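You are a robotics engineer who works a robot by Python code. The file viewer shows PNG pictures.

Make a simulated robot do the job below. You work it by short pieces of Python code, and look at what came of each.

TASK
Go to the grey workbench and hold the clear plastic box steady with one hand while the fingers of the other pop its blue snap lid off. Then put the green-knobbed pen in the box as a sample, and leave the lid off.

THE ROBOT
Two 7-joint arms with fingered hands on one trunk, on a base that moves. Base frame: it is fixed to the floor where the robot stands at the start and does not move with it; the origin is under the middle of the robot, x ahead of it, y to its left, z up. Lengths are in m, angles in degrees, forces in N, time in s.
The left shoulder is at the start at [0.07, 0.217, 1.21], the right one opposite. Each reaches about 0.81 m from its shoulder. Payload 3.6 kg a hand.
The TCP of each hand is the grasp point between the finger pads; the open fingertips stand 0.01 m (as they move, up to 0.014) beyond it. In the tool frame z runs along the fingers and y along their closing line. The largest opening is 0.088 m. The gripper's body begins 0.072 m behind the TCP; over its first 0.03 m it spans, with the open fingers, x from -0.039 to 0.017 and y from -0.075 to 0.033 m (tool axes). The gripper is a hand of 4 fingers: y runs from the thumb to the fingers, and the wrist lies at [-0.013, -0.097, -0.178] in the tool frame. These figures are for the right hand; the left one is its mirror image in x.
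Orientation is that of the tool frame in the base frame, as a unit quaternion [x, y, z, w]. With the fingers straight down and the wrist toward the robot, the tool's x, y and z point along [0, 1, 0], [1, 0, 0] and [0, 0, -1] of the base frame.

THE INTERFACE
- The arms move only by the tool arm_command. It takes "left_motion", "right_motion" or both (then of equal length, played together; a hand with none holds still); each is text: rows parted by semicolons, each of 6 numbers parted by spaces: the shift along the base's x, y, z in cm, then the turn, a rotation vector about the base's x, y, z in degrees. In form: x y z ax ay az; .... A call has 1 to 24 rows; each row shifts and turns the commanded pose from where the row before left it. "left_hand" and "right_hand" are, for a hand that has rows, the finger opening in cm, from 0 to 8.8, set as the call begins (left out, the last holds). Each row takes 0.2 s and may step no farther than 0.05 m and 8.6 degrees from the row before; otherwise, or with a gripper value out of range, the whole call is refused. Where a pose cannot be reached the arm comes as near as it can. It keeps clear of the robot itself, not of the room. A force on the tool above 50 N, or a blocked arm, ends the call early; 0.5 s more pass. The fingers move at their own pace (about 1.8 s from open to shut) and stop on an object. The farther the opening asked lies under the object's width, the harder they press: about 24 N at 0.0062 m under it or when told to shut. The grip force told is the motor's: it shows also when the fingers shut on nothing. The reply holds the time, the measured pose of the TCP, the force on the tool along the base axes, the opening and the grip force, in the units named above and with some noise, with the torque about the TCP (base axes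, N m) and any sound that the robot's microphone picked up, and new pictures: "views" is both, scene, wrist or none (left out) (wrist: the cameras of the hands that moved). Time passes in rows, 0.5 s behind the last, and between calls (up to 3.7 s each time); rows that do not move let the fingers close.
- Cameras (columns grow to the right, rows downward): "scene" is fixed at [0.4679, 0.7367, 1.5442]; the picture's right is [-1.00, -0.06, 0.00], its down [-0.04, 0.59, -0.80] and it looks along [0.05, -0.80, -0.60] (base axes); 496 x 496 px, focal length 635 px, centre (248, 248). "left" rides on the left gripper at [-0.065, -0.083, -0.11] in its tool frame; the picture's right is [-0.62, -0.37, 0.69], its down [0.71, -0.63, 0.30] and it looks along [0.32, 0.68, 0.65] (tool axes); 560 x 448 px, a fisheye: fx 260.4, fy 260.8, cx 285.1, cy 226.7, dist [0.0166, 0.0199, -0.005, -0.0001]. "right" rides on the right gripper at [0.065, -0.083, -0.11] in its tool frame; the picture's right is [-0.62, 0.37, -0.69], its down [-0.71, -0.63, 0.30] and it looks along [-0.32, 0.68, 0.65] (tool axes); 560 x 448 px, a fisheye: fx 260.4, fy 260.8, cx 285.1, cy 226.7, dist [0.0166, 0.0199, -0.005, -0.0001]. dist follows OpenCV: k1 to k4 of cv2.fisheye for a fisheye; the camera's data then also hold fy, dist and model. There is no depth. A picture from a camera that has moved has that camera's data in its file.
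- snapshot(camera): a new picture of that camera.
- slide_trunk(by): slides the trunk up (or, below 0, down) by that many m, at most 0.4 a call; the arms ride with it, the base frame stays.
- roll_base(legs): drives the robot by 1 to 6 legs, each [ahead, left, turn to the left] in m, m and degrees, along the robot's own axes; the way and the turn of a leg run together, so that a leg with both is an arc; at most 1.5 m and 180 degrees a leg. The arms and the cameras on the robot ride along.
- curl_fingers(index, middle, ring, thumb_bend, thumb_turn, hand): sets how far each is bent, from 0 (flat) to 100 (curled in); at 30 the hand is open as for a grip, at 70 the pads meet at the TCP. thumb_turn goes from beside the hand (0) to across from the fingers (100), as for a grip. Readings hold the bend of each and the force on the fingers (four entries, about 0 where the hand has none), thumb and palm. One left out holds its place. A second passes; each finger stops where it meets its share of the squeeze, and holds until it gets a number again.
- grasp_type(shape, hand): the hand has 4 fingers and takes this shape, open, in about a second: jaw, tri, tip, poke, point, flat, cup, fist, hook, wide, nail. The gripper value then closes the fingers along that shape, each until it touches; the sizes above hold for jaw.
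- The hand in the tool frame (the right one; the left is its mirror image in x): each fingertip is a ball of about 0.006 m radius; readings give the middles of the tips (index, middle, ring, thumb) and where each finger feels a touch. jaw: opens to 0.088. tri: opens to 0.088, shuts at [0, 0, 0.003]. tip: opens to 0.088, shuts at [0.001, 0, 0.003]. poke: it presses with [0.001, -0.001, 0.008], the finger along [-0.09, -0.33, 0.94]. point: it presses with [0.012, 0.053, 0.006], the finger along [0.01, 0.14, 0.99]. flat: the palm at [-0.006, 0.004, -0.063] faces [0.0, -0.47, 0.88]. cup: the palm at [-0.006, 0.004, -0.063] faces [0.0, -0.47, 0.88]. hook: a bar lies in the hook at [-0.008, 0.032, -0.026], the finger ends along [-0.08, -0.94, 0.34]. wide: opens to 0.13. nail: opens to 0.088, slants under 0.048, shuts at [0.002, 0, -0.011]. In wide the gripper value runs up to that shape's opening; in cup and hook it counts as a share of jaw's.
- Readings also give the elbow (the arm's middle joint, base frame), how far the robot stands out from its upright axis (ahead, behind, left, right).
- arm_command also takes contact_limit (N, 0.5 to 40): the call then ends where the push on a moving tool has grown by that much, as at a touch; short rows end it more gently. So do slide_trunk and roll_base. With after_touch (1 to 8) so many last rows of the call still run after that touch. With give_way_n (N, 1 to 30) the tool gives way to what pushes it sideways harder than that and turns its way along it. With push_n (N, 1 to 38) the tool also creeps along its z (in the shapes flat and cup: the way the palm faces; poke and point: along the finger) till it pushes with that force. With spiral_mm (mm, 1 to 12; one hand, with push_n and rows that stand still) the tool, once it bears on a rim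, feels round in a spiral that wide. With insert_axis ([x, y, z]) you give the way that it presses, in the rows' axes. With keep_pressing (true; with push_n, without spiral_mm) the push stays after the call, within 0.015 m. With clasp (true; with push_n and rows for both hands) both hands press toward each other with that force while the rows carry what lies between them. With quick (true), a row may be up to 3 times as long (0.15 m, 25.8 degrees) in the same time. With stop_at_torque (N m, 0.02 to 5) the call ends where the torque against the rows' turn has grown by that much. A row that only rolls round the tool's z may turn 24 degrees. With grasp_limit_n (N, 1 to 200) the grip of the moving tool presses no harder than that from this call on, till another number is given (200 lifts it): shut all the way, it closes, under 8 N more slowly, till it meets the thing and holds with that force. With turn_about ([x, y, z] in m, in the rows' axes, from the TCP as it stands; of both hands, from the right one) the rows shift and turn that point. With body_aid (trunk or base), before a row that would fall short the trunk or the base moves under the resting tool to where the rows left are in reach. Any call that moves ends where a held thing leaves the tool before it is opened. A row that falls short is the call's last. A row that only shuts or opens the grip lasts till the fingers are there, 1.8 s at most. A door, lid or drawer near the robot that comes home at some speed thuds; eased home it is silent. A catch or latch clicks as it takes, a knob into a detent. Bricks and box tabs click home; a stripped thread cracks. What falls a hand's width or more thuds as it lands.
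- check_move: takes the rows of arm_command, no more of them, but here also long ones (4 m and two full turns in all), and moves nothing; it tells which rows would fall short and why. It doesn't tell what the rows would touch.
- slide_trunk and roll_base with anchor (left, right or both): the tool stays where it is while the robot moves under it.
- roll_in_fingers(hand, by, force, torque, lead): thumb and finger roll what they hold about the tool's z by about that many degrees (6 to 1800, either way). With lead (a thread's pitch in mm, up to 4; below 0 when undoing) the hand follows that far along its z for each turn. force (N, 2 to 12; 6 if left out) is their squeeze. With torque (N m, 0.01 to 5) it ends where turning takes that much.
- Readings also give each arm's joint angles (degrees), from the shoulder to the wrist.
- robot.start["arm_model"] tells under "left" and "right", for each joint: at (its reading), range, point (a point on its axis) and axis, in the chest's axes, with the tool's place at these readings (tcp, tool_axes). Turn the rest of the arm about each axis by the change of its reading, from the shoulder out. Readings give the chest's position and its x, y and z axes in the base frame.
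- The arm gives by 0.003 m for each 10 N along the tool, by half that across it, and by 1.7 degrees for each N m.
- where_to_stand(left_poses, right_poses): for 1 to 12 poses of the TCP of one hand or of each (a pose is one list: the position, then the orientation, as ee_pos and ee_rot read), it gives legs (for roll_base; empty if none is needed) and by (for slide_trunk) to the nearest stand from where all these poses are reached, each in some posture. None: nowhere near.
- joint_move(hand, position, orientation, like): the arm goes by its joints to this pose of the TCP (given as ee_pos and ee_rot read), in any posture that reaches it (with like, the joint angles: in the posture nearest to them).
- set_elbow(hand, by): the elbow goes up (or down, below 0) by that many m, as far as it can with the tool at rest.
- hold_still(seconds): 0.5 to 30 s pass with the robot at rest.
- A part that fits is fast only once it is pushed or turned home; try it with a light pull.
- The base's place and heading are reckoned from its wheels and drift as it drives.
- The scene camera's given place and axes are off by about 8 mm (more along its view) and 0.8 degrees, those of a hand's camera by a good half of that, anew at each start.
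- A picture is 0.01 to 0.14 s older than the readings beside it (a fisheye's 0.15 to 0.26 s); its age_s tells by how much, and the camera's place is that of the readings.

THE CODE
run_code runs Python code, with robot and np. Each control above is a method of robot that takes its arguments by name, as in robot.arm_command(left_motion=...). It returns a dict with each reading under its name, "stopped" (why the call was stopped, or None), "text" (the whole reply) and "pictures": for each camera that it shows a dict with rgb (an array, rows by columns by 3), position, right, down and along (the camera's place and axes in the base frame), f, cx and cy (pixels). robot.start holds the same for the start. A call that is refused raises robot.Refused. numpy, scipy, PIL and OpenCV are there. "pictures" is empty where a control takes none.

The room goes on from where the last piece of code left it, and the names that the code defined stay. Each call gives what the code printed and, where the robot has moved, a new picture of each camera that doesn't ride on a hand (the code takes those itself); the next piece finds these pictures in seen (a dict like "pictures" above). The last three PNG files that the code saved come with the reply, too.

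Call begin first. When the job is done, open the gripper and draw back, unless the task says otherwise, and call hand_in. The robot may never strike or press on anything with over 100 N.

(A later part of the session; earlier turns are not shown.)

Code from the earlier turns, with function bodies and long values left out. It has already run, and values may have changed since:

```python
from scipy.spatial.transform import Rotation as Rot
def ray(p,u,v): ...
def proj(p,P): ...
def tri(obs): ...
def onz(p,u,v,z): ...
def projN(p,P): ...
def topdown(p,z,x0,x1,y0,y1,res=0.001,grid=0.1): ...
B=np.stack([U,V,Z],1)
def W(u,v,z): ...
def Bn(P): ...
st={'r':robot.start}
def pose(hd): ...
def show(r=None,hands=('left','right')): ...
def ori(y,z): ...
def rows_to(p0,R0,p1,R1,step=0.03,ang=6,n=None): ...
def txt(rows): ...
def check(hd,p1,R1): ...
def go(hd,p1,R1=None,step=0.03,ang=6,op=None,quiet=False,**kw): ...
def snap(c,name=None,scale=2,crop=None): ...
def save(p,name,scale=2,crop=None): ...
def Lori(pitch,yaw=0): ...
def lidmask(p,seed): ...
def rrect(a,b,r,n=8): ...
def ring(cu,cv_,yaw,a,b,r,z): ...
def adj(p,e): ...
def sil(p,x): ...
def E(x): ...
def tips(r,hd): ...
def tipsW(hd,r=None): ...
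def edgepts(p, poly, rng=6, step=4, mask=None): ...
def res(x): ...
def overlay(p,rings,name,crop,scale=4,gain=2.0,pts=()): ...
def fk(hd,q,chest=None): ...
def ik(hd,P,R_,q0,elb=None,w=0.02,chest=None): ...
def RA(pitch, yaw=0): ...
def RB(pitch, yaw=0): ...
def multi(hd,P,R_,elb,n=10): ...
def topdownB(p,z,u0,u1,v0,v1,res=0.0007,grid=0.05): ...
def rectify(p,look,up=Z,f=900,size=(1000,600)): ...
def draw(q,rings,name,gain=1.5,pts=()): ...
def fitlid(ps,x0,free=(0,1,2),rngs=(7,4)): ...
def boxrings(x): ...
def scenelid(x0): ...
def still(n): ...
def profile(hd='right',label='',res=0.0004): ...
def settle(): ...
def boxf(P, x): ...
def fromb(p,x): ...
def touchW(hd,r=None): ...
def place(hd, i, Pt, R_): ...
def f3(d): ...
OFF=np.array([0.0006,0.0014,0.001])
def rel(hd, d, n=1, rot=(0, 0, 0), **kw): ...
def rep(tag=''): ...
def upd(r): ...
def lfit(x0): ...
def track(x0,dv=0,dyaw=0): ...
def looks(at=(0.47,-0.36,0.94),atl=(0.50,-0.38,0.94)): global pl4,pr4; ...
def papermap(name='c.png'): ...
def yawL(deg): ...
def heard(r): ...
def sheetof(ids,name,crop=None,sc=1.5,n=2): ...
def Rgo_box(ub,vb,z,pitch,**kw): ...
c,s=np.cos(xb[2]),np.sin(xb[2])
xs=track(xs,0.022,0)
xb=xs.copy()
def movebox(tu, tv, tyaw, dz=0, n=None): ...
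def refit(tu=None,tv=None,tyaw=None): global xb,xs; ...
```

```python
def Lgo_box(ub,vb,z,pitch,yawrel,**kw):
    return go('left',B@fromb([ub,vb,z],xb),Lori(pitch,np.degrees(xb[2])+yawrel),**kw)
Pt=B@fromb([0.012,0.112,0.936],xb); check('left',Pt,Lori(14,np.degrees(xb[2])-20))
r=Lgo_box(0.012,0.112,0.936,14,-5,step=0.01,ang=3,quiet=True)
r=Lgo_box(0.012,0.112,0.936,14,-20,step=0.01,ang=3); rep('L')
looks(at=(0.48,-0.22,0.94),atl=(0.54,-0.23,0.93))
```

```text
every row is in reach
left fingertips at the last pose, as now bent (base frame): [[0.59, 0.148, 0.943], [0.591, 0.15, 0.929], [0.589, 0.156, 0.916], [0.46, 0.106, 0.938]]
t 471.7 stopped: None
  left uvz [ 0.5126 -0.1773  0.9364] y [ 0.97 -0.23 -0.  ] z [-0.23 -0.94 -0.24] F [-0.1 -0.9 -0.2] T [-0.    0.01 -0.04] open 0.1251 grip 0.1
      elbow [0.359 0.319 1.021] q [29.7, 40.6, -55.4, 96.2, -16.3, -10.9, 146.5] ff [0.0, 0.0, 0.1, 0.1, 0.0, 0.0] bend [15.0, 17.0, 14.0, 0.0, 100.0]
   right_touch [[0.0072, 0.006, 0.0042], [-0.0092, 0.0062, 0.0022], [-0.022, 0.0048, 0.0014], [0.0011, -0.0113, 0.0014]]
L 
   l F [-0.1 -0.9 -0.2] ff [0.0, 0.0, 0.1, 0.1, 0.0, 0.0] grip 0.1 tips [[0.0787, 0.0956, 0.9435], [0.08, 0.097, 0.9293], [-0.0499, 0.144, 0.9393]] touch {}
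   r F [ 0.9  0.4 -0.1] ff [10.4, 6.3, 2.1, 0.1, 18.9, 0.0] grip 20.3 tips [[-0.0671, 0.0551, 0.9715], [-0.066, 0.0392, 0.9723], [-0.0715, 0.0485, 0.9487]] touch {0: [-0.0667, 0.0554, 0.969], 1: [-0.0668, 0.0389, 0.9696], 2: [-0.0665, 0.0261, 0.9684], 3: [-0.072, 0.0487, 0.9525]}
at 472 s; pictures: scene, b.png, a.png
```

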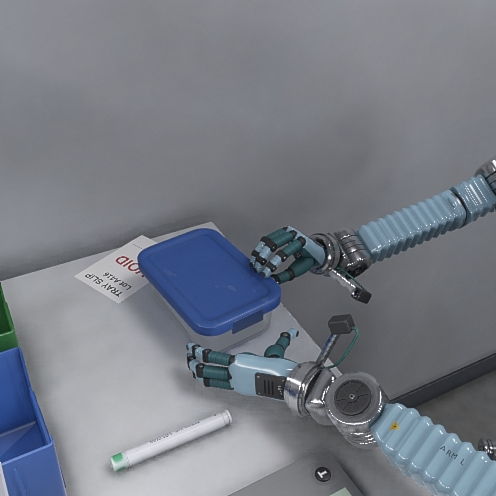

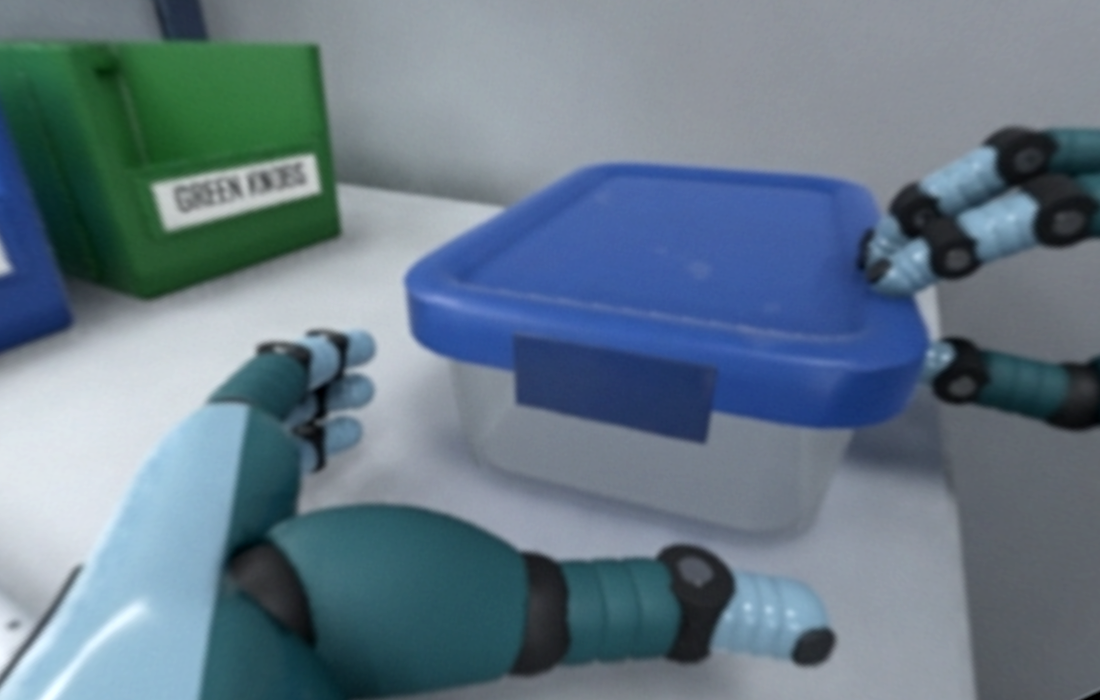

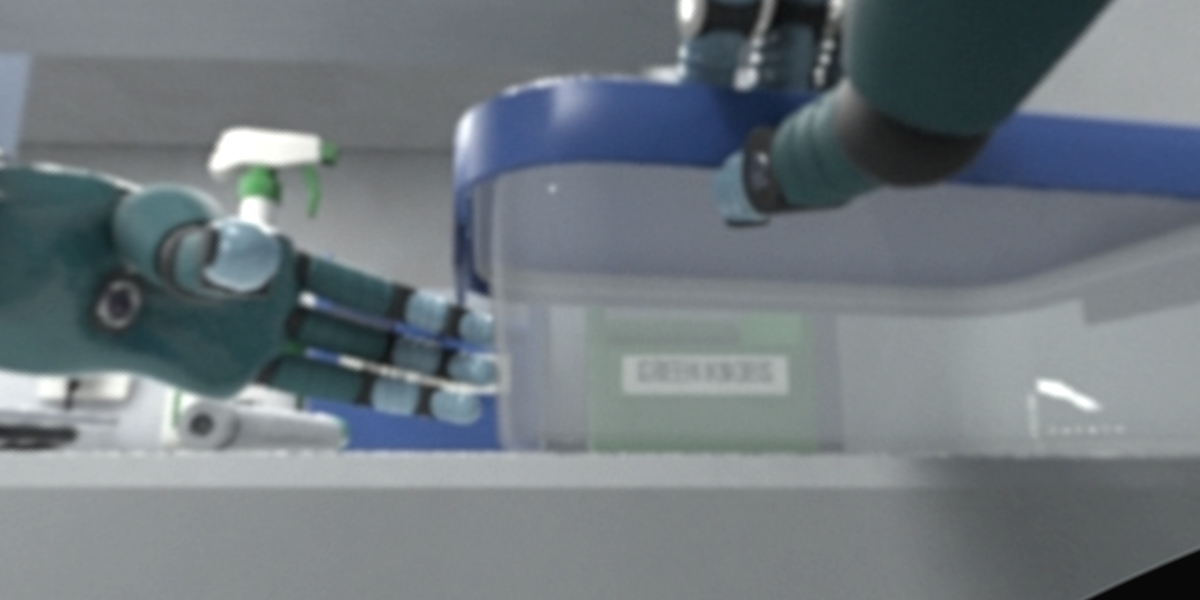

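```python
def relb(hd,d,n=1,rot=(0,0,0),**kw):
    c,s=np.cos(xb[2]),np.sin(xb[2]); M=np.array([[c,-s,0],[s,c,0],[0,0,1]])
    return rel(hd,M@np.array(d,float),n,rot=M@np.array(rot,float),**kw)
def repL(tag=''):
    r=st['r']; print(tag,'L F',Bn(r['left_wrist_force']).round(1),'ff',r['left_finger forces'],'open',r['left_opening'],'tips',boxf(tipsW('left'),xb).round(4).tolist(),'touch',f3(touchW('left')),'| R F',Bn(r['right_wrist_force']).round(1))
relb('left',[-0.002,-0.005,-0.0065],2); repL()
for k in range(7):
    relb('left',[0,-0.005,0],1); repL(k)
    if sum(st['r']['left_finger forces'])>0.8: break
looks(at=(0.48,-0.22,0.94),atl=(0.54,-0.23,0.93))
```

```text
L F [ 0.1 -0.3  0.6] ff [0.0, 0.0, 0.0, 0.1, 0.1, 0.0] open 0.1251 tips [[0.0761, 0.0896, 0.9381], [0.0773, 0.091, 0.9239], [0.0792, 0.0966, 0.9116], [-0.0526, 0.1381, 0.9339]] touch {} | R F [-0.4 -0.2 -0.1]
0 L F [-0.4  0.3 -0.6] ff [0.0, 0.1, 0.1, 0.0, 0.0, 0.1] open 0.1251 tips [[0.0764, 0.0859, 0.9372], [0.0776, 0.0873, 0.9231], [0.0795, 0.0929, 0.9108], [-0.0524, 0.1341, 0.933]] touch {} | R F [-0.8 -0.8 -1.6]
1 L F [-1.1 -0.3 -0.8] ff [0.0, 0.1, 0.0, 0.1, 0.0, 0.1] open 0.1251 tips [[0.0766, 0.0806, 0.9367], [0.0778, 0.082, 0.9225], [0.0797, 0.0876, 0.9103], [-0.052, 0.1293, 0.9326]] touch {} | R F [-0.9 -0.  -0.1]
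2 L F [-0.3  0.5 -0.3] ff [0.0, 0.0, 0.0, 0.1, 0.0, 0.1] open 0.1251 tips [[0.076, 0.0768, 0.9377], [0.0773, 0.0782, 0.9235], [0.0791, 0.0838, 0.9113], [-0.0527, 0.1251, 0.9334]] touch {} | R F [ 1.  -0.5  0.6]
3 L F [-0.1 -0.3  0.8] ff [0.0, 0.0, 0.1, 0.1, 0.0, 0.0] open 0.1251 tips [[0.0762, 0.0713, 0.9361], [0.0774, 0.0728, 0.9219], [0.0792, 0.0784, 0.9097], [-0.0526, 0.1196, 0.932]] touch {} | R F [ 0.1  0.2 -0.3]
4 L F [0.9 0.3 0.2] ff [0.1, 0.0, 0.0, 0.1, 0.0, 0.1] open 0.1251 tips [[0.0766, 0.0655, 0.9364], [0.0779, 0.067, 0.9222], [0.0797, 0.0726, 0.91], [-0.0521, 0.114, 0.9321]] touch {} | R F [ 0.   0.4 -0.7]
5 L F [ 0.8 -0.6  0.3] ff [0.1, 0.1, 0.1, 0.0, 0.0, 0.0] open 0.1251 tips [[0.078, 0.0605, 0.9366], [0.0793, 0.0619, 0.9224], [0.0811, 0.0676, 0.9102], [-0.0507, 0.109, 0.9323]] touch {} | R F [-0.6 -0.4 -0.7]
6 L F [-1.3 -0.5  0.3] ff [0.1, 0.0, 0.1, 0.0, 0.1, 0.0] open 0.1251 tips [[0.0787, 0.056, 0.9356], [0.0799, 0.0574, 0.9214], [0.0818, 0.063, 0.9091], [-0.05, 0.1045, 0.9314]] touch {} | R F [ 0.2 -0.4  0.2]
at 477 s; pictures: scene, b.png, a.png
```

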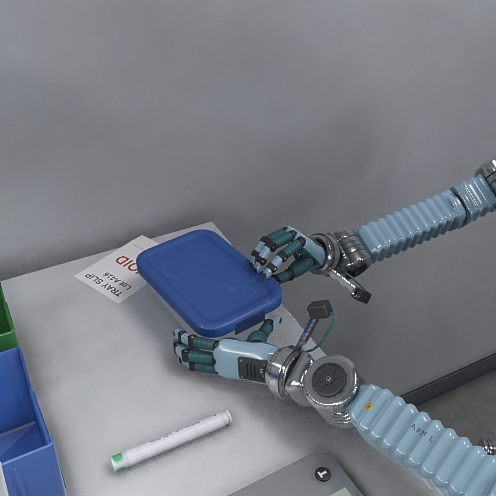

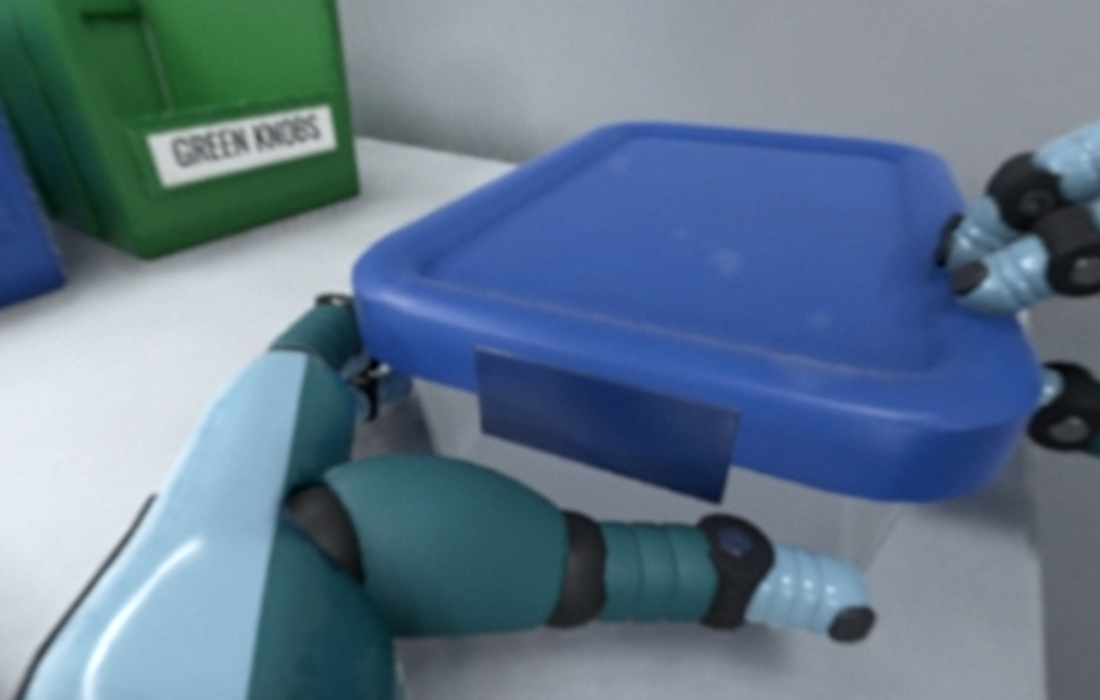

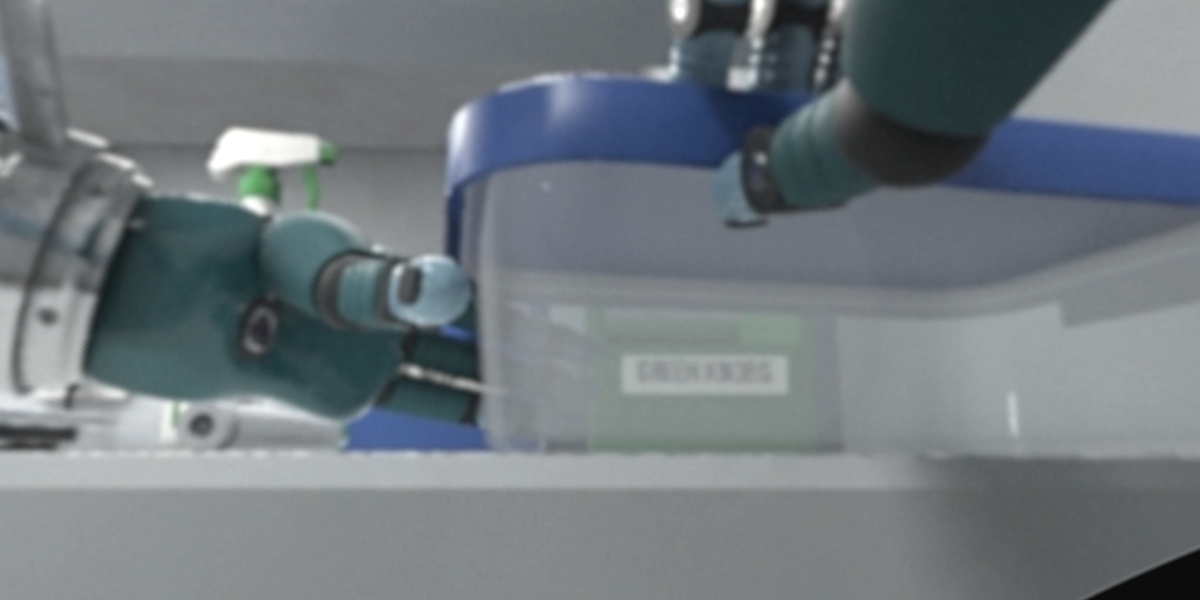

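```python
refit()
r=upd(robot.arm_command(left_motion=still(4),left_hand=11.0)); repL('c11')
for k in range(6):
    ff=st['r']['left_finger forces']
    if sum(ff[:3])>0.6: break
    relb('left',[-0.0015,-0.0005,0],1); repL(k)
refit(); repL(); rep()
```

```text
fit [ 0.5153 -0.2857  0.1601] [54] 0.22
box [ 0.5159 -0.2843] 9.2
c11 L F [-0.7  0.6  0.8] ff [0.0, 0.0, 0.0, 0.0, 1.0, 0.1] open 0.1103 tips [[0.0694, 0.046, 0.9347], [0.0703, 0.0484, 0.9213], [0.0734, 0.0535, 0.9075], [-0.0432, 0.0951, 0.93]] touch {3: [-0.0389, 0.091, 0.9304]} | R F [ 0.8  0.4 -0.4]
0 L F [-0.   1.1  0.2] ff [0.1, 0.0, 0.0, 0.0, 1.1, 0.1] open 0.1103 tips [[0.0669, 0.0447, 0.936], [0.0679, 0.047, 0.9226], [0.071, 0.0521, 0.9089], [-0.0457, 0.0938, 0.931]] touch {3: [-0.042, 0.089, 0.932]} | R F [ 0.8 -0.2  0.7]
1 L F [0.2 0.8 0.2] ff [0.0, 0.1, 0.0, 0.0, 0.9, 0.0] open 0.1105 tips [[0.0648, 0.0447, 0.9366], [0.0657, 0.047, 0.9232], [0.0688, 0.0521, 0.9095], [-0.0462, 0.0929, 0.9336]] touch {3: [-0.0421, 0.0886, 0.9335]} | R F [0.5 0.  0.2]
2 L F [ 0.5  0.9 -0.7] ff [0.1, 0.0, 0.0, 0.0, 0.1, 0.0] open 0.1101 tips [[0.0635, 0.0443, 0.9358], [0.0645, 0.0466, 0.9224], [0.0676, 0.0518, 0.9087], [-0.0479, 0.0923, 0.9314]] touch {} | R F [-0.7  0.3 -0.1]
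3 L F [-0.3  0.7  0.2] ff [0.3, 0.0, 0.0, 0.0, 0.0, 0.1] open 0.1101 tips [[0.0623, 0.0437, 0.9364], [0.0633, 0.046, 0.923], [0.0664, 0.0511, 0.9093], [-0.05, 0.0924, 0.9321]] touch {} | R F [ 0.3 -0.7 -0.2]
4 L F [2.2 1.6 0.1] ff [2.2, 0.0, 0.1, 0.0, 0.0, 0.1] open 0.1094 tips [[0.0611, 0.0435, 0.9358], [0.062, 0.0458, 0.9224], [0.0651, 0.0509, 0.9086], [-0.0519, 0.0919, 0.9312]] touch {0: [0.0563, 0.0688, 0.9444]} | R F [-1.9 -1.3  0.3]
fit [ 0.5148 -0.2881  0.1492] [45] 0.24
box [ 0.5154 -0.2867] 8.6
 L F [2.2 1.6 0.1] ff [2.2, 0.0, 0.1, 0.0, 0.0, 0.1] open 0.1094 tips [[0.0615, 0.0465, 0.9358], [0.0624, 0.0488, 0.9224], [0.0654, 0.0539, 0.9086], [-0.0521, 0.0936, 0.9312]] touch {0: [0.0564, 0.0716, 0.9444]} | R F [-1.9 -1.3  0.3]
 
   l F [2.2 1.6 0.1] ff [2.2, 0.0, 0.1, 0.0, 0.0, 0.1] grip 0.1 tips [[0.0615, 0.0465, 0.9358], [0.0624, 0.0488, 0.9224], [-0.0521, 0.0936, 0.9312]] touch {0: [0.0564, 0.0716, 0.9444]}
   r F [-1.9 -1.3  0.3] ff [10.7, 5.8, 3.9, 0.0, 20.4, 0.0] grip 20.6 tips [[-0.0673, 0.0542, 0.9719], [-0.0656, 0.0418, 0.9728], [-0.0713, 0.0484, 0.9483]] touch {0: [-0.0663, 0.0537, 0.9694], 1: [-0.0655, 0.0407, 0.9688], 2: [-0.0678, 0.0258, 0.9696], 3: [-0.0707, 0.0484, 0.9525]}
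at 482 s; pictures: scene
```

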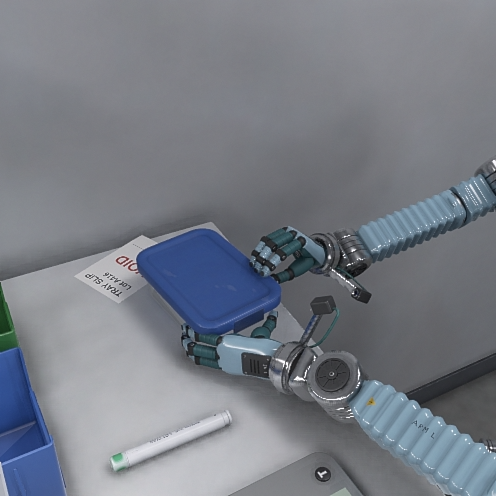

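```python
relb('left',[0.0045,0.006,0],2); repL('out')
r=upd(robot.arm_command(left_motion=still(3),left_hand=10.0)); repL('c10')
r=upd(robot.arm_command(left_motion=still(3),left_hand=9.6)); repL('c9.6')
refit(); repL(); rep()
```

```text
out L F [-0.1 -0.1  0. ] ff [0.0, 0.1, 0.0, 0.0, 0.1, 0.1] open 0.1105 tips [[0.0643, 0.0534, 0.9362], [0.0666, 0.0548, 0.9229], [0.0696, 0.0599, 0.9091], [-0.0473, 0.1001, 0.9311]] touch {} | R F [-1.   0.3  1.5]
c10 L F [2.1 5.1 0.4] ff [3.7, 1.5, 0.0, 0.0, 7.1, 0.1] open 0.098 tips [[0.0605, 0.054, 0.9338], [0.0593, 0.0557, 0.9196], [0.0596, 0.061, 0.906], [-0.0364, 0.0942, 0.9259]] touch {0: [0.0556, 0.0535, 0.9342], 1: [0.0553, 0.0552, 0.9195], 3: [-0.0353, 0.0904, 0.9264]} | R F [-1.8 -6.2  0.3]
c9.6 L F [ 2.8  4.3 -0.2] ff [0.8, 0.5, 0.4, 0.0, 4.1, 0.0] open 0.096 tips [[0.0608, 0.052, 0.934], [0.0592, 0.0549, 0.9207], [0.0586, 0.0613, 0.9074], [-0.0378, 0.0955, 0.9269]] touch {0: [0.0554, 0.0523, 0.935], 1: [0.0536, 0.0546, 0.921], 2: [0.0535, 0.0617, 0.9075], 3: [-0.0376, 0.0903, 0.9291]} | R F [-2.4 -5.  -0.1]
fit [ 0.5148 -0.2892  0.166 ] [53] 0.27
box [ 0.5154 -0.2878] 9.6
 L F [ 2.8  4.3 -0.2] ff [0.8, 0.5, 0.4, 0.0, 4.1, 0.0] open 0.096 tips [[0.0619, 0.052, 0.934], [0.0604, 0.055, 0.9207], [0.0599, 0.0614, 0.9074], [-0.036, 0.0972, 0.9269]] touch {0: [0.0565, 0.0525, 0.935], 1: [0.0548, 0.0548, 0.921], 2: [0.0547, 0.0619, 0.9075], 3: [-0.0358, 0.092, 0.9291]} | R F [-2.4 -5.  -0.1]
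 
   l F [ 2.8  4.3 -0.2] ff [0.8, 0.5, 0.4, 0.0, 4.1, 0.0] grip 0.7 tips [[0.0619, 0.052, 0.934], [0.0604, 0.055, 0.9207], [-0.036, 0.0972, 0.9269]] touch {0: [0.0565, 0.0525, 0.935], 1: [0.0548, 0.0548, 0.921], 2: [0.0547, 0.0619, 0.9075], 3: [-0.0358, 0.092, 0.9291]}
   r F [-2.4 -5.  -0.1] ff [12.1, 5.7, 3.1, 0.0, 20.9, 0.0] grip 19.9 tips [[-0.0667, 0.0551, 0.974], [-0.0658, 0.0386, 0.9738], [-0.0712, 0.0488, 0.9496]] touch {0: [-0.0678, 0.0552, 0.9708], 1: [-0.0654, 0.0391, 0.9705], 2: [-0.0678, 0.0262, 0.9708], 3: [-0.0715, 0.0486, 0.9525]}
at 486 s; pictures: scene
```

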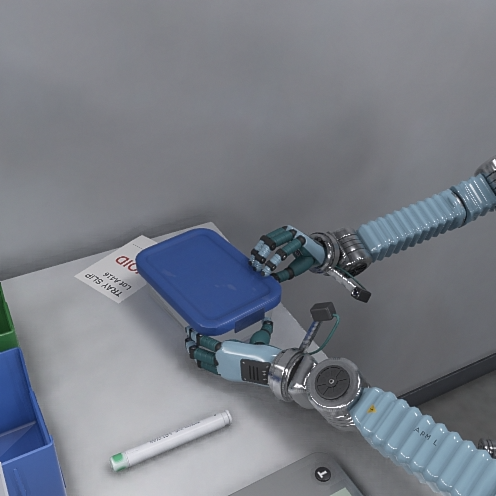

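```python
def boxv(F):
    F=Bn(F); c,s=np.cos(xb[2]),np.sin(xb[2]); return np.array([c*F[0]+s*F[1],-s*F[0]+c*F[1],F[2]])
def rep2(tag=''):
    r=st['r']
    print(tag,'R F',boxv(r['right_wrist_force']).round(1),'T',boxv(r['right_ft_torque']).round(2),'ff',r['right_finger forces'],'tips',boxf(tipsW('right'),xb)[[0,3]].round(4).tolist(),'\n     L F',boxv(r['left_wrist_force']).round(1),'ff',r['left_finger forces'],'tips',boxf(tipsW('left'),xb)[[0,3]].round(4).tolist())
popped=False
for k in range(7):
    r=relb('right',[0.001,0,0.0002],1); h=heard(r); rep2('push%d'%k)
    if 'pop' in h: popped=True; break
    if np.linalg.norm(r['right_wrist_force'])>13: break
if popped:
    r=relb('right',[-0.0005,0,0.004],1); rep2('lift')
print(popped)
looks(at=(0.48,-0.24,0.94),atl=(0.50,-0.23,0.94))
```

```text
push0 R F [-5.  -3.1  1.9] T [-0.11 -0.09 -0.01] ff [10.5, 6.0, 4.2, 0.0, 21.1, 0.0] tips [[-0.0664, 0.0552, 0.9741], [-0.0708, 0.0489, 0.9497]] 
     L F [ 4.6  3.3 -0.2] ff [1.0, 0.6, 0.5, 0.0, 3.8, 0.0] tips [[0.0619, 0.052, 0.9341], [-0.0369, 0.0968, 0.9289]]
push1 R F [-5.  -2.9  0.5] T [-0.14 -0.02 -0.03] ff [10.4, 6.0, 4.1, 0.1, 21.3, 0.0] tips [[-0.0653, 0.0553, 0.9747], [-0.0697, 0.0489, 0.9503]] 
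     L F [ 3.7  2.7 -0.4] ff [1.2, 0.9, 0.6, 0.1, 3.7, 0.0] tips [[0.0625, 0.0532, 0.9352], [-0.036, 0.0971, 0.9283]]
push2 R F [-6.1 -3.   1.4] T [-0.08 -0.03 -0.01] ff [10.5, 6.1, 4.1, 0.1, 22.3, 0.0] tips [[-0.0637, 0.0549, 0.9744], [-0.0682, 0.0486, 0.95]] 
     L F [5.7 3.2 0.1] ff [2.4, 0.9, 0.7, 0.0, 3.3, 0.0] tips [[0.0634, 0.0541, 0.9357], [-0.0351, 0.097, 0.929]]
push3 R F [-7.1 -4.4  1.9] T [-0.09 -0.03  0.  ] ff [10.6, 6.0, 4.0, 0.0, 22.5, 0.0] tips [[-0.0629, 0.0564, 0.9731], [-0.0673, 0.0501, 0.9487]] 
     L F [ 6.6  3.6 -0.2] ff [2.2, 0.8, 0.8, 0.1, 3.4, 0.0] tips [[0.0636, 0.0542, 0.9356], [-0.0353, 0.0977, 0.9296]]
push4 R F [-7.  -2.8  2.3] T [-0.09  0.01 -0.03] ff [10.7, 6.0, 4.2, 0.0, 23.1, 0.1] tips [[-0.0622, 0.0545, 0.974], [-0.0666, 0.0482, 0.9496]] 
     L F [6.8 2.7 0.5] ff [2.6, 1.0, 1.2, 0.1, 3.2, 0.1] tips [[0.0642, 0.0533, 0.9344], [-0.0358, 0.0969, 0.9294]]
push5 R F [-7.4 -3.6  1.8] T [-0.11  0.03 -0.04] ff [10.7, 5.9, 4.1, 0.1, 23.9, 0.0] tips [[-0.0614, 0.055, 0.9741], [-0.0659, 0.0486, 0.9498]] 
     L F [7.4 2.6 0.3] ff [2.8, 1.3, 1.4, 0.0, 2.9, 0.0] tips [[0.0652, 0.0522, 0.9353], [-0.0356, 0.0969, 0.9294]]
push6 R F [-8.5 -2.6  2.3] T [-0.12  0.04 -0.03] ff [10.7, 6.1, 4.1, 0.0, 24.4, 0.0] tips [[-0.0607, 0.055, 0.974], [-0.0653, 0.0486, 0.9497]] 
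     L F [6.6 3.4 0.9] ff [3.2, 1.5, 1.6, 0.0, 2.8, 0.1] tips [[0.0656, 0.0523, 0.9353], [-0.0354, 0.0968, 0.9294]]
False
at 489 s; pictures: scene, b.png, a.png
```

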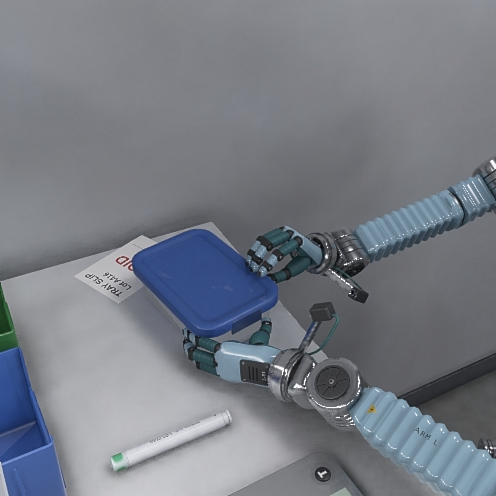

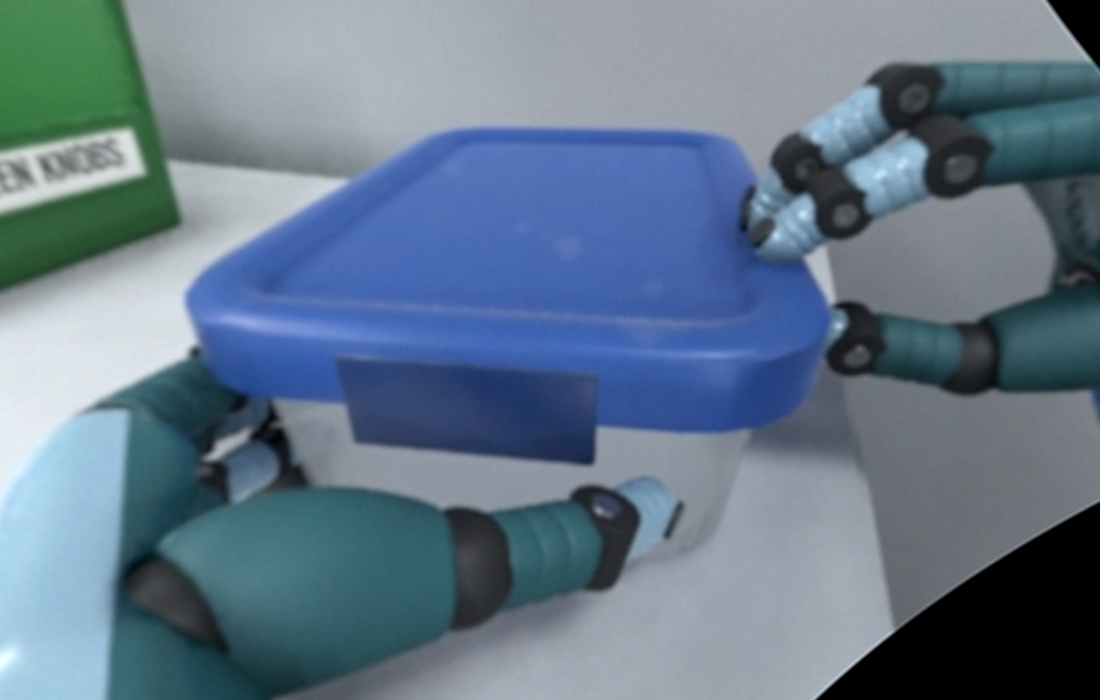

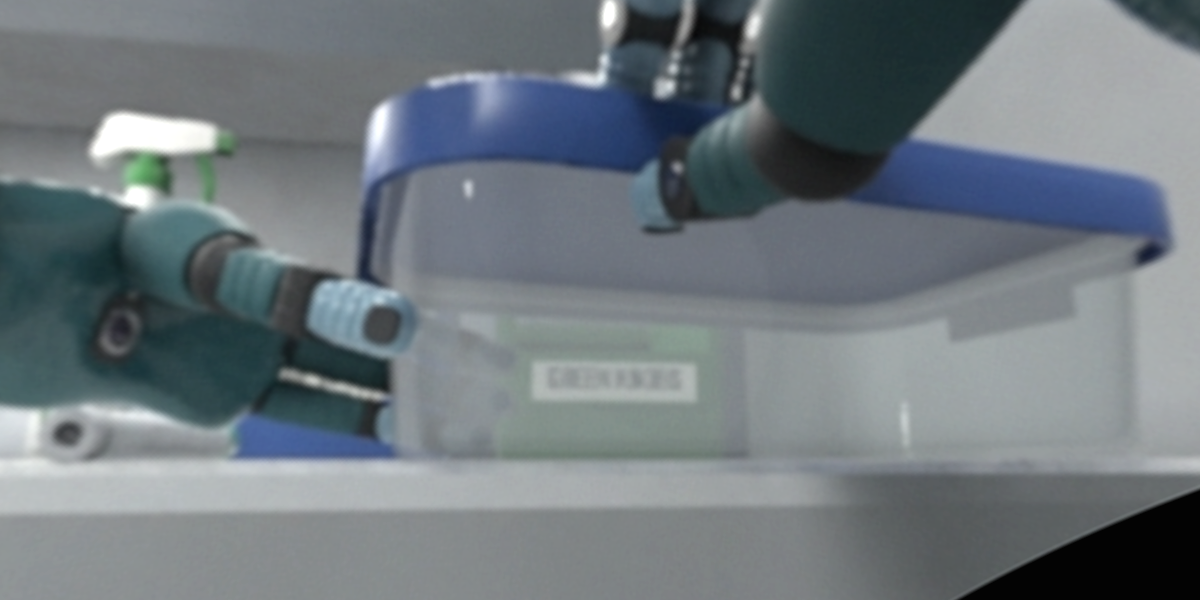

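```python
refit(); rep()
popped=False
for k in range(7):
    r=relb('right',[0.0012,0.0003,0.0004],1); h=heard(r); rep2('push%d'%k)
    if 'pop' in h: popped=True; break
    if np.linalg.norm(r['right_wrist_force'])>15: break
if popped:
    r=relb('right',[-0.0005,0,0.004],1); rep2('lift')
print(popped); refit(); rep()
looks(at=(0.48,-0.24,0.94),atl=(0.50,-0.23,0.94))
```

```text
fit [ 0.5203 -0.289   0.171 ] [51] 0.42
box [ 0.5209 -0.2876] 9.9
 
   l F [5.9 4.5 0.9] ff [3.2, 1.5, 1.6, 0.0, 2.8, 0.1] grip 0.4 tips [[0.0603, 0.0527, 0.9353], [0.0599, 0.0547, 0.9196], [-0.0404, 0.0977, 0.9294]] touch {0: [0.057, 0.071, 0.9403], 1: [0.0548, 0.0555, 0.9212], 2: [0.0526, 0.0618, 0.9078], 3: [-0.0407, 0.0926, 0.9282]}
   r F [-8.  -4.   2.3] ff [10.7, 6.1, 4.1, 0.0, 24.4, 0.0] grip 20.2 tips [[-0.0659, 0.0561, 0.974], [-0.0651, 0.0395, 0.9739], [-0.0705, 0.0498, 0.9497]] touch {0: [-0.0653, 0.0561, 0.9708], 1: [-0.0645, 0.0402, 0.9705], 2: [-0.0666, 0.0272, 0.9716], 3: [-0.069, 0.0491, 0.9515]}
push0 R F [-10.1  -4.3   1.9] T [-0.03  0.07 -0.04] ff [11.6, 5.1, 4.4, 0.0, 25.3, 0.0] tips [[-0.0657, 0.0576, 0.9737], [-0.0696, 0.05, 0.95]] 
     L F [ 8.7  3.2 -0.6] ff [3.5, 1.5, 1.6, 0.0, 3.3, 0.0] tips [[0.0611, 0.0534, 0.9354], [-0.0397, 0.0982, 0.9295]]
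push1 R F [-9.3 -3.5  3. ] T [-0.05  0.07 -0.04] ff [11.9, 5.0, 4.5, 0.0, 25.8, 0.0] tips [[-0.065, 0.0576, 0.9736], [-0.0689, 0.0501, 0.9499]] 
     L F [ 9.8  3.9 -1. ] ff [3.7, 1.9, 1.9, 0.1, 3.4, 0.0] tips [[0.0615, 0.0536, 0.9354], [-0.0394, 0.0984, 0.9295]]
push2 R F [-10.7  -4.9   3. ] T [-0.01  0.08  0.01] ff [11.6, 4.9, 4.5, 0.1, 26.1, 0.1] tips [[-0.0642, 0.0569, 0.9743], [-0.0681, 0.0494, 0.9506]] 
     L F [ 9.5  3.7 -0.1] ff [4.0, 1.9, 1.9, 0.0, 3.4, 0.0] tips [[0.0631, 0.056, 0.9338], [-0.0383, 0.1003, 0.9286]]
push3 R F [-11.2  -4.    2.2] T [-0.05  0.08 -0.03] ff [11.4, 4.9, 4.5, 0.0, 27.0, 0.1] tips [[-0.0631, 0.0588, 0.9743], [-0.067, 0.0512, 0.9506]] 
     L F [10.3  3.4 -0.5] ff [4.3, 2.0, 2.1, 0.0, 3.6, 0.1] tips [[0.0631, 0.0559, 0.933], [-0.0385, 0.0999, 0.928]]
push4 R F [-12.   -4.7   2.7] T [-0.07  0.1  -0.02] ff [11.4, 4.9, 4.5, 0.0, 27.3, 0.1] tips [[-0.0627, 0.0587, 0.9744], [-0.0666, 0.0512, 0.9507]] 
     L F [11.1  4.1  0.4] ff [4.5, 2.1, 2.2, 0.0, 3.4, 0.0] tips [[0.064, 0.0574, 0.9339], [-0.0384, 0.0999, 0.928]]
push5 R F [-10.5  -3.8   1.8] T [-0.01  0.11 -0.07] ff [11.4, 4.8, 4.3, 0.0, 26.8, 0.1] tips [[-0.0592, 0.0594, 0.9756], [-0.0631, 0.0519, 0.9519]] 
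     L F [9.8 3.4 0.3] ff [7.2, 3.2, 0.4, 0.0, 1.4, 0.0] tips [[0.0664, 0.0554, 0.9325], [-0.0392, 0.1005, 0.9278]]
push6 R F [-13.2  -2.4   1.8] T [-0.03  0.16 -0.04] ff [11.2, 4.6, 4.4, 0.1, 28.7, 0.1] tips [[-0.0585, 0.0603, 0.9762], [-0.0625, 0.0528, 0.9525]] 
     L F [11.8  2.  -0.1] ff [8.2, 3.3, 0.8, 0.1, 1.4, 0.1] tips [[0.0687, 0.0566, 0.9351], [-0.0382, 0.0989, 0.9317]]
False
fit [ 0.5268 -0.2872  0.1622] [53] 0.78
box [ 0.5274 -0.2858] 9.4
 
   l F [11.3  4.  -0.1] ff [8.2, 3.3, 0.8, 0.1, 1.4, 0.1] grip 4.8 tips [[0.0615, 0.0564, 0.9351], [0.0588, 0.057, 0.9211], [-0.0458, 0.0979, 0.9317]] touch {0: [0.0571, 0.0746, 0.9416], 1: [0.0545, 0.0567, 0.9217], 2: [0.0537, 0.0625, 0.9098], 3: [-0.0418, 0.0942, 0.9302]}
   r F [-12.6  -4.6   1.8] ff [11.2, 4.6, 4.4, 0.1, 28.7, 0.1] grip 20.0 tips [[-0.0657, 0.0591, 0.9762], [-0.0645, 0.0423, 0.9773], [-0.0696, 0.0515, 0.9525]] touch {0: [-0.0656, 0.058, 0.9732], 1: [-0.064, 0.0421, 0.9733], 2: [-0.0665, 0.0284, 0.9732], 3: [-0.0677, 0.05, 0.9529]}
at 493 s; pictures: scene, b.png, a.png
```

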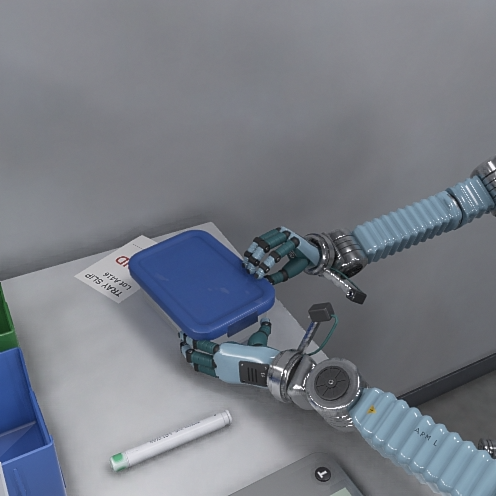

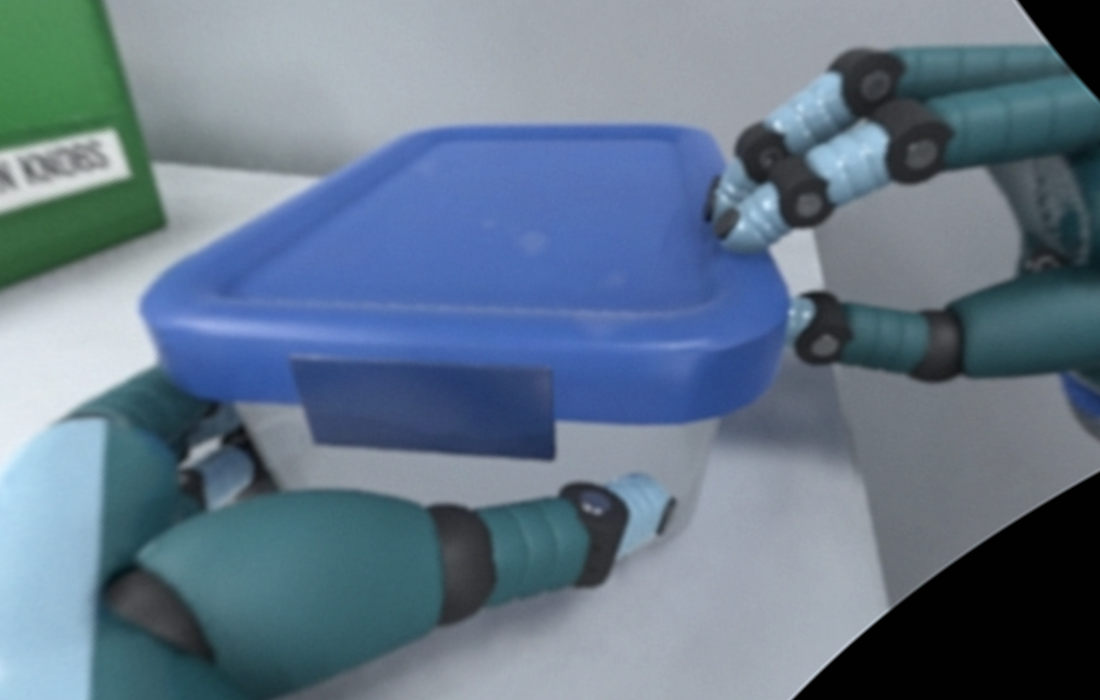

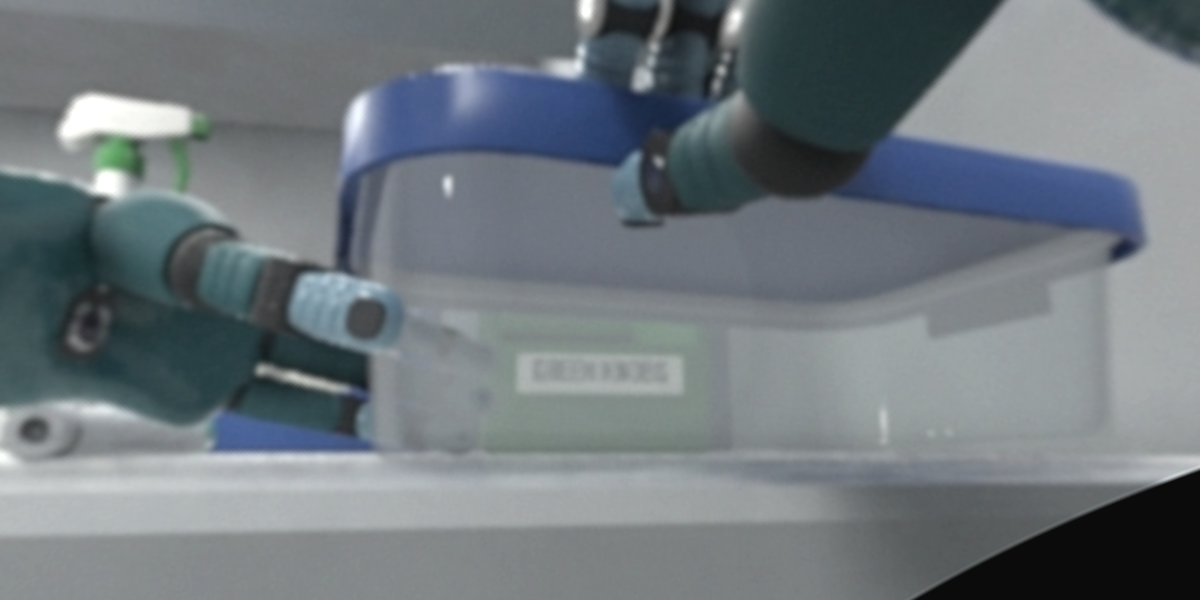

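```python
r=relb('right',[-0.006,-0.001,-0.002],3); rep2('ease1')
r=relb('right',[-0.006,-0.002,-0.001],3); rep2('ease2')
r=relb('right',[-0.003,-0.002,0.0],2); rep2('ease3')
r=upd(robot.arm_command(right_motion=still(4),right_hand=3.0,grasp_limit_n=200)); rep2('open')
r=relb('right',[-0.03,0,0],4); r=relb('right',[-0.025,0,0.012],3); show()
refit(0.516,-0.289,9); repL()
Pc,Rc=pose('right')
q=np.array(st['r']['right_joint angles'])
for a in range(0,-181,-30):
    Rt=Rot.from_rotvec(Rc.as_matrix()[:,2]*np.radians(a))*Rc
    q,e,an,pts=ik('right',Pc,Rt,q,elb=(1,-0.30)); print(a,q.round(0),round(e,4),Bn(pts[3]).round(3),Bn(pts[5]).round(3))
```

```text
ease1 R F [-6.6 -3.5  1.6] T [-0.09  0.02 -0.06] ff [10.9, 4.9, 5.3, 0.0, 24.5, 0.1] tips [[-0.0704, 0.0582, 0.9722], [-0.0747, 0.0516, 0.9486]] 
     L F [ 8.5  4.6 -0.2] ff [7.7, 2.9, 0.1, 0.0, 4.3, 0.1] tips [[0.0585, 0.0527, 0.9354], [-0.047, 0.0966, 0.928]]
ease2 R F [-3.7 -2.4  1.1] T [-0.08 -0.05 -0.01] ff [11.0, 4.9, 5.1, 0.0, 21.9, 0.0] tips [[-0.0764, 0.0554, 0.9733], [-0.0806, 0.0489, 0.9497]] 
     L F [ 4.   3.  -0.1] ff [4.0, 1.6, 0.0, 0.0, 2.7, 0.0] tips [[0.0516, 0.0538, 0.9339], [-0.05, 0.0974, 0.9265]]
ease3 R F [-2.8 -1.8  0.1] T [-0.07 -0.08  0.01] ff [10.7, 4.7, 4.9, 0.0, 21.3, 0.1] tips [[-0.0774, 0.0554, 0.9737], [-0.0816, 0.0488, 0.9501]] 
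     L F [3.8 1.8 0.1] ff [2.3, 1.0, 0.0, 0.0, 1.9, 0.0] tips [[0.0493, 0.053, 0.935], [-0.0516, 0.097, 0.9285]]
open R F [-2.8 -0.1 -0.3] T [-0.03  0.13 -0.02] ff [0.0, 0.0, 0.0, 0.0, 3.6, 0.0] tips [[-0.074, 0.0516, 0.9849], [-0.0826, 0.045, 0.9411]] 
     L F [ 3.1  1.4 -0.5] ff [2.9, 1.6, 0.1, 0.0, 1.9, 0.1] tips [[0.0457, 0.0518, 0.9357], [-0.0504, 0.0933, 0.9298]]
STOP: stopped in row 3 (left hand): the held thing left the tool; the commanded pose is now the measured one
t 500.5 stopped: None
  left uvz [ 0.5119 -0.2137  0.9293] y [ 0.97 -0.23  0.  ] z [-0.23 -0.94 -0.24] F [ 0.4 -0.1 -0.9] T [-0.    0.01  0.02] open 0.0973 grip 0.0
      elbow [0.36  0.283 1.015] q [32.6, 33.4, -56.9, 89.6, -15.7, -11.4, 143.9] ff [0.0, 0.1, 0.0, 0.1, 0.0, 0.0] bend [28.0, 28.0, 27.0, 38.0, 97.0]
  right uvz [ 0.4046 -0.2563  0.976 ] y [0.18 0.04 0.98] z [ 0.96  0.22 -0.19] F [ 0.5 -0.1  0.8] T [-0.03  0.03  0.02] open 0.0301 grip 0.1
      elbow [-0.096 -0.282  0.983] q [6.3, 36.4, -31.4, 95.6, 10.7, 37.2, 26.3] ff [0.1, 0.0, 0.0, 0.0, 0.0, 0.0] bend [57.0, 57.0, 56.0, 56.0, 100.0]
fit [ 0.5134 -0.2945  0.2219] [58] 0.25
box [ 0.514  -0.2931] 12.8
 L F [ 0.4 -0.1 -0.9] ff [0.0, 0.1, 0.0, 0.1, 0.0, 0.0] open 0.0973 tips [[0.0629, 0.0533, 0.9349], [0.0642, 0.0547, 0.9198], [0.0673, 0.0604, 0.9078], [-0.0325, 0.1021, 0.9292]] touch {} | R F [ 0.5 -0.1  0.8]
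0 [ 10.  41. -38.  96.  22.  39.  18.] 0.0 [-0.094 -0.3    0.998] [ 0.219 -0.312  0.915]
-30 [ 12.  39. -31.  91. -13.  47.  26.] 0.0 [-0.08  -0.3    0.996] [ 0.233 -0.356  0.934]
-60 [ 15.  36. -24.  90. -41.  57.  25.] 0.0 [-0.064 -0.3    0.995] [ 0.248 -0.385  0.973]
-90 [ 17.  34. -20.  94. -66.  65.  21.] 0.0 [-0.052 -0.3    0.995] [ 0.258 -0.389  1.022]
-120 [ 19.  33. -18. 101. -89.  71.  13.] 0.0 [-0.046 -0.3    0.995] [ 0.263 -0.368  1.068]
-150 [  18.   33.  -20.  110. -111.   73.    4.] 0.0 [-0.047 -0.3    0.995] [ 0.259 -0.328  1.098]
-180 [  17.   35.  -25.  118. -134.   72.   -5.] 0.0 [-0.055 -0.3    0.995] [ 0.249 -0.279  1.105]
at 501 s; pictures: scene
```

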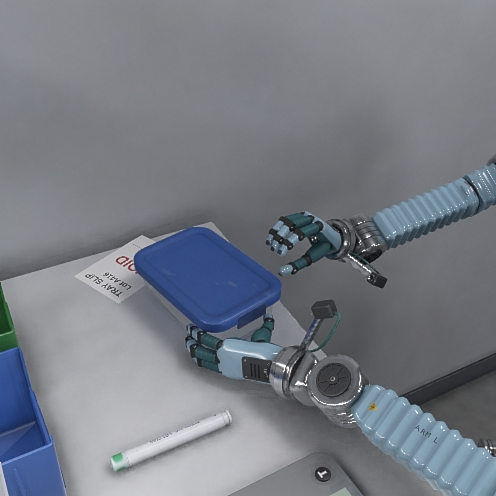

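```python
r=go('right',W(0.385,-0.25,0.985),RA(3,10),step=0.01,ang=3,quiet=True)
Pc,Rc=pose('right')
for a in range(-30,-181,-30):
    Rt=Rot.from_rotvec(Rc.as_matrix()[:,2]*np.radians(a))*Rc
    r=go('right',Pc,Rt,ang=6,quiet=True)
    e=Bn(r['right_elbow']); print(a,e.round(3),r['right_joint angles'],Bn(r['right_ee_pos']).round(3))
    if r['stopped'] or e[1]<-0.39: break
show()
p=snap('right','a.png',2)
```

```text
-30 [-0.092 -0.292  0.99 ] [8.2, 39.2, -31.2, 92.9, -2.7, 51.4, 12.5] [ 0.384 -0.25   0.986]
-60 [-0.093 -0.324  1.021] [14.8, 46.3, -34.4, 95.0, -17.7, 51.3, 4.2] [ 0.384 -0.251  0.988]
-90 [-0.095 -0.349  1.048] [21.6, 53.4, -38.9, 100.4, -34.6, 47.3, -1.9] [ 0.383 -0.251  0.988]
-120 [-0.1   -0.369  1.084] [30.0, 59.9, -46.0, 108.4, -56.7, 40.3, -2.2] [ 0.384 -0.252  0.988]
-150 [-0.095 -0.382  1.109] [38.8, 64.3, -55.2, 117.7, -90.7, 35.2, 9.4] [ 0.384 -0.252  0.988]
-180 [-0.093 -0.383  1.106] [39.3, 63.4, -58.5, 125.8, -133.4, 41.6, 23.1] [ 0.383 -0.251  0.986]
t 510.5 stopped: None
  left uvz [ 0.5116 -0.2137  0.9294] y [ 0.97 -0.23  0.  ] z [-0.23 -0.94 -0.24] F [ 0.1  0.3 -0.5] T [0.01 0.01 0.01] open 0.0973 grip 0.1
      elbow [0.36  0.283 1.015] q [32.6, 33.4, -56.9, 89.6, -15.7, -11.4, 143.9] ff [0.0, 0.0, 0.0, 0.0, 0.0, 0.1] bend [28.0, 28.0, 27.0, 38.0, 97.0]
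  right uvz [ 0.3826 -0.2509  0.9861] y [-0.05 -0.01 -1.  ] z [ 0.98  0.17 -0.05] F [-0.4  1.2  0.1] T [-0.01 -0.    0.03] open 0.0301 grip 0.0
      elbow [-0.093 -0.383  1.106] q [39.3, 63.4, -58.5, 125.8, -133.4, 41.6, 23.1] ff [0.1, 0.1, 0.0, 0.0, 0.1, 0.0] bend [57.0, 56.0, 56.0, 56.0, 100.0]
at 510 s; pictures: scene, a.png
```

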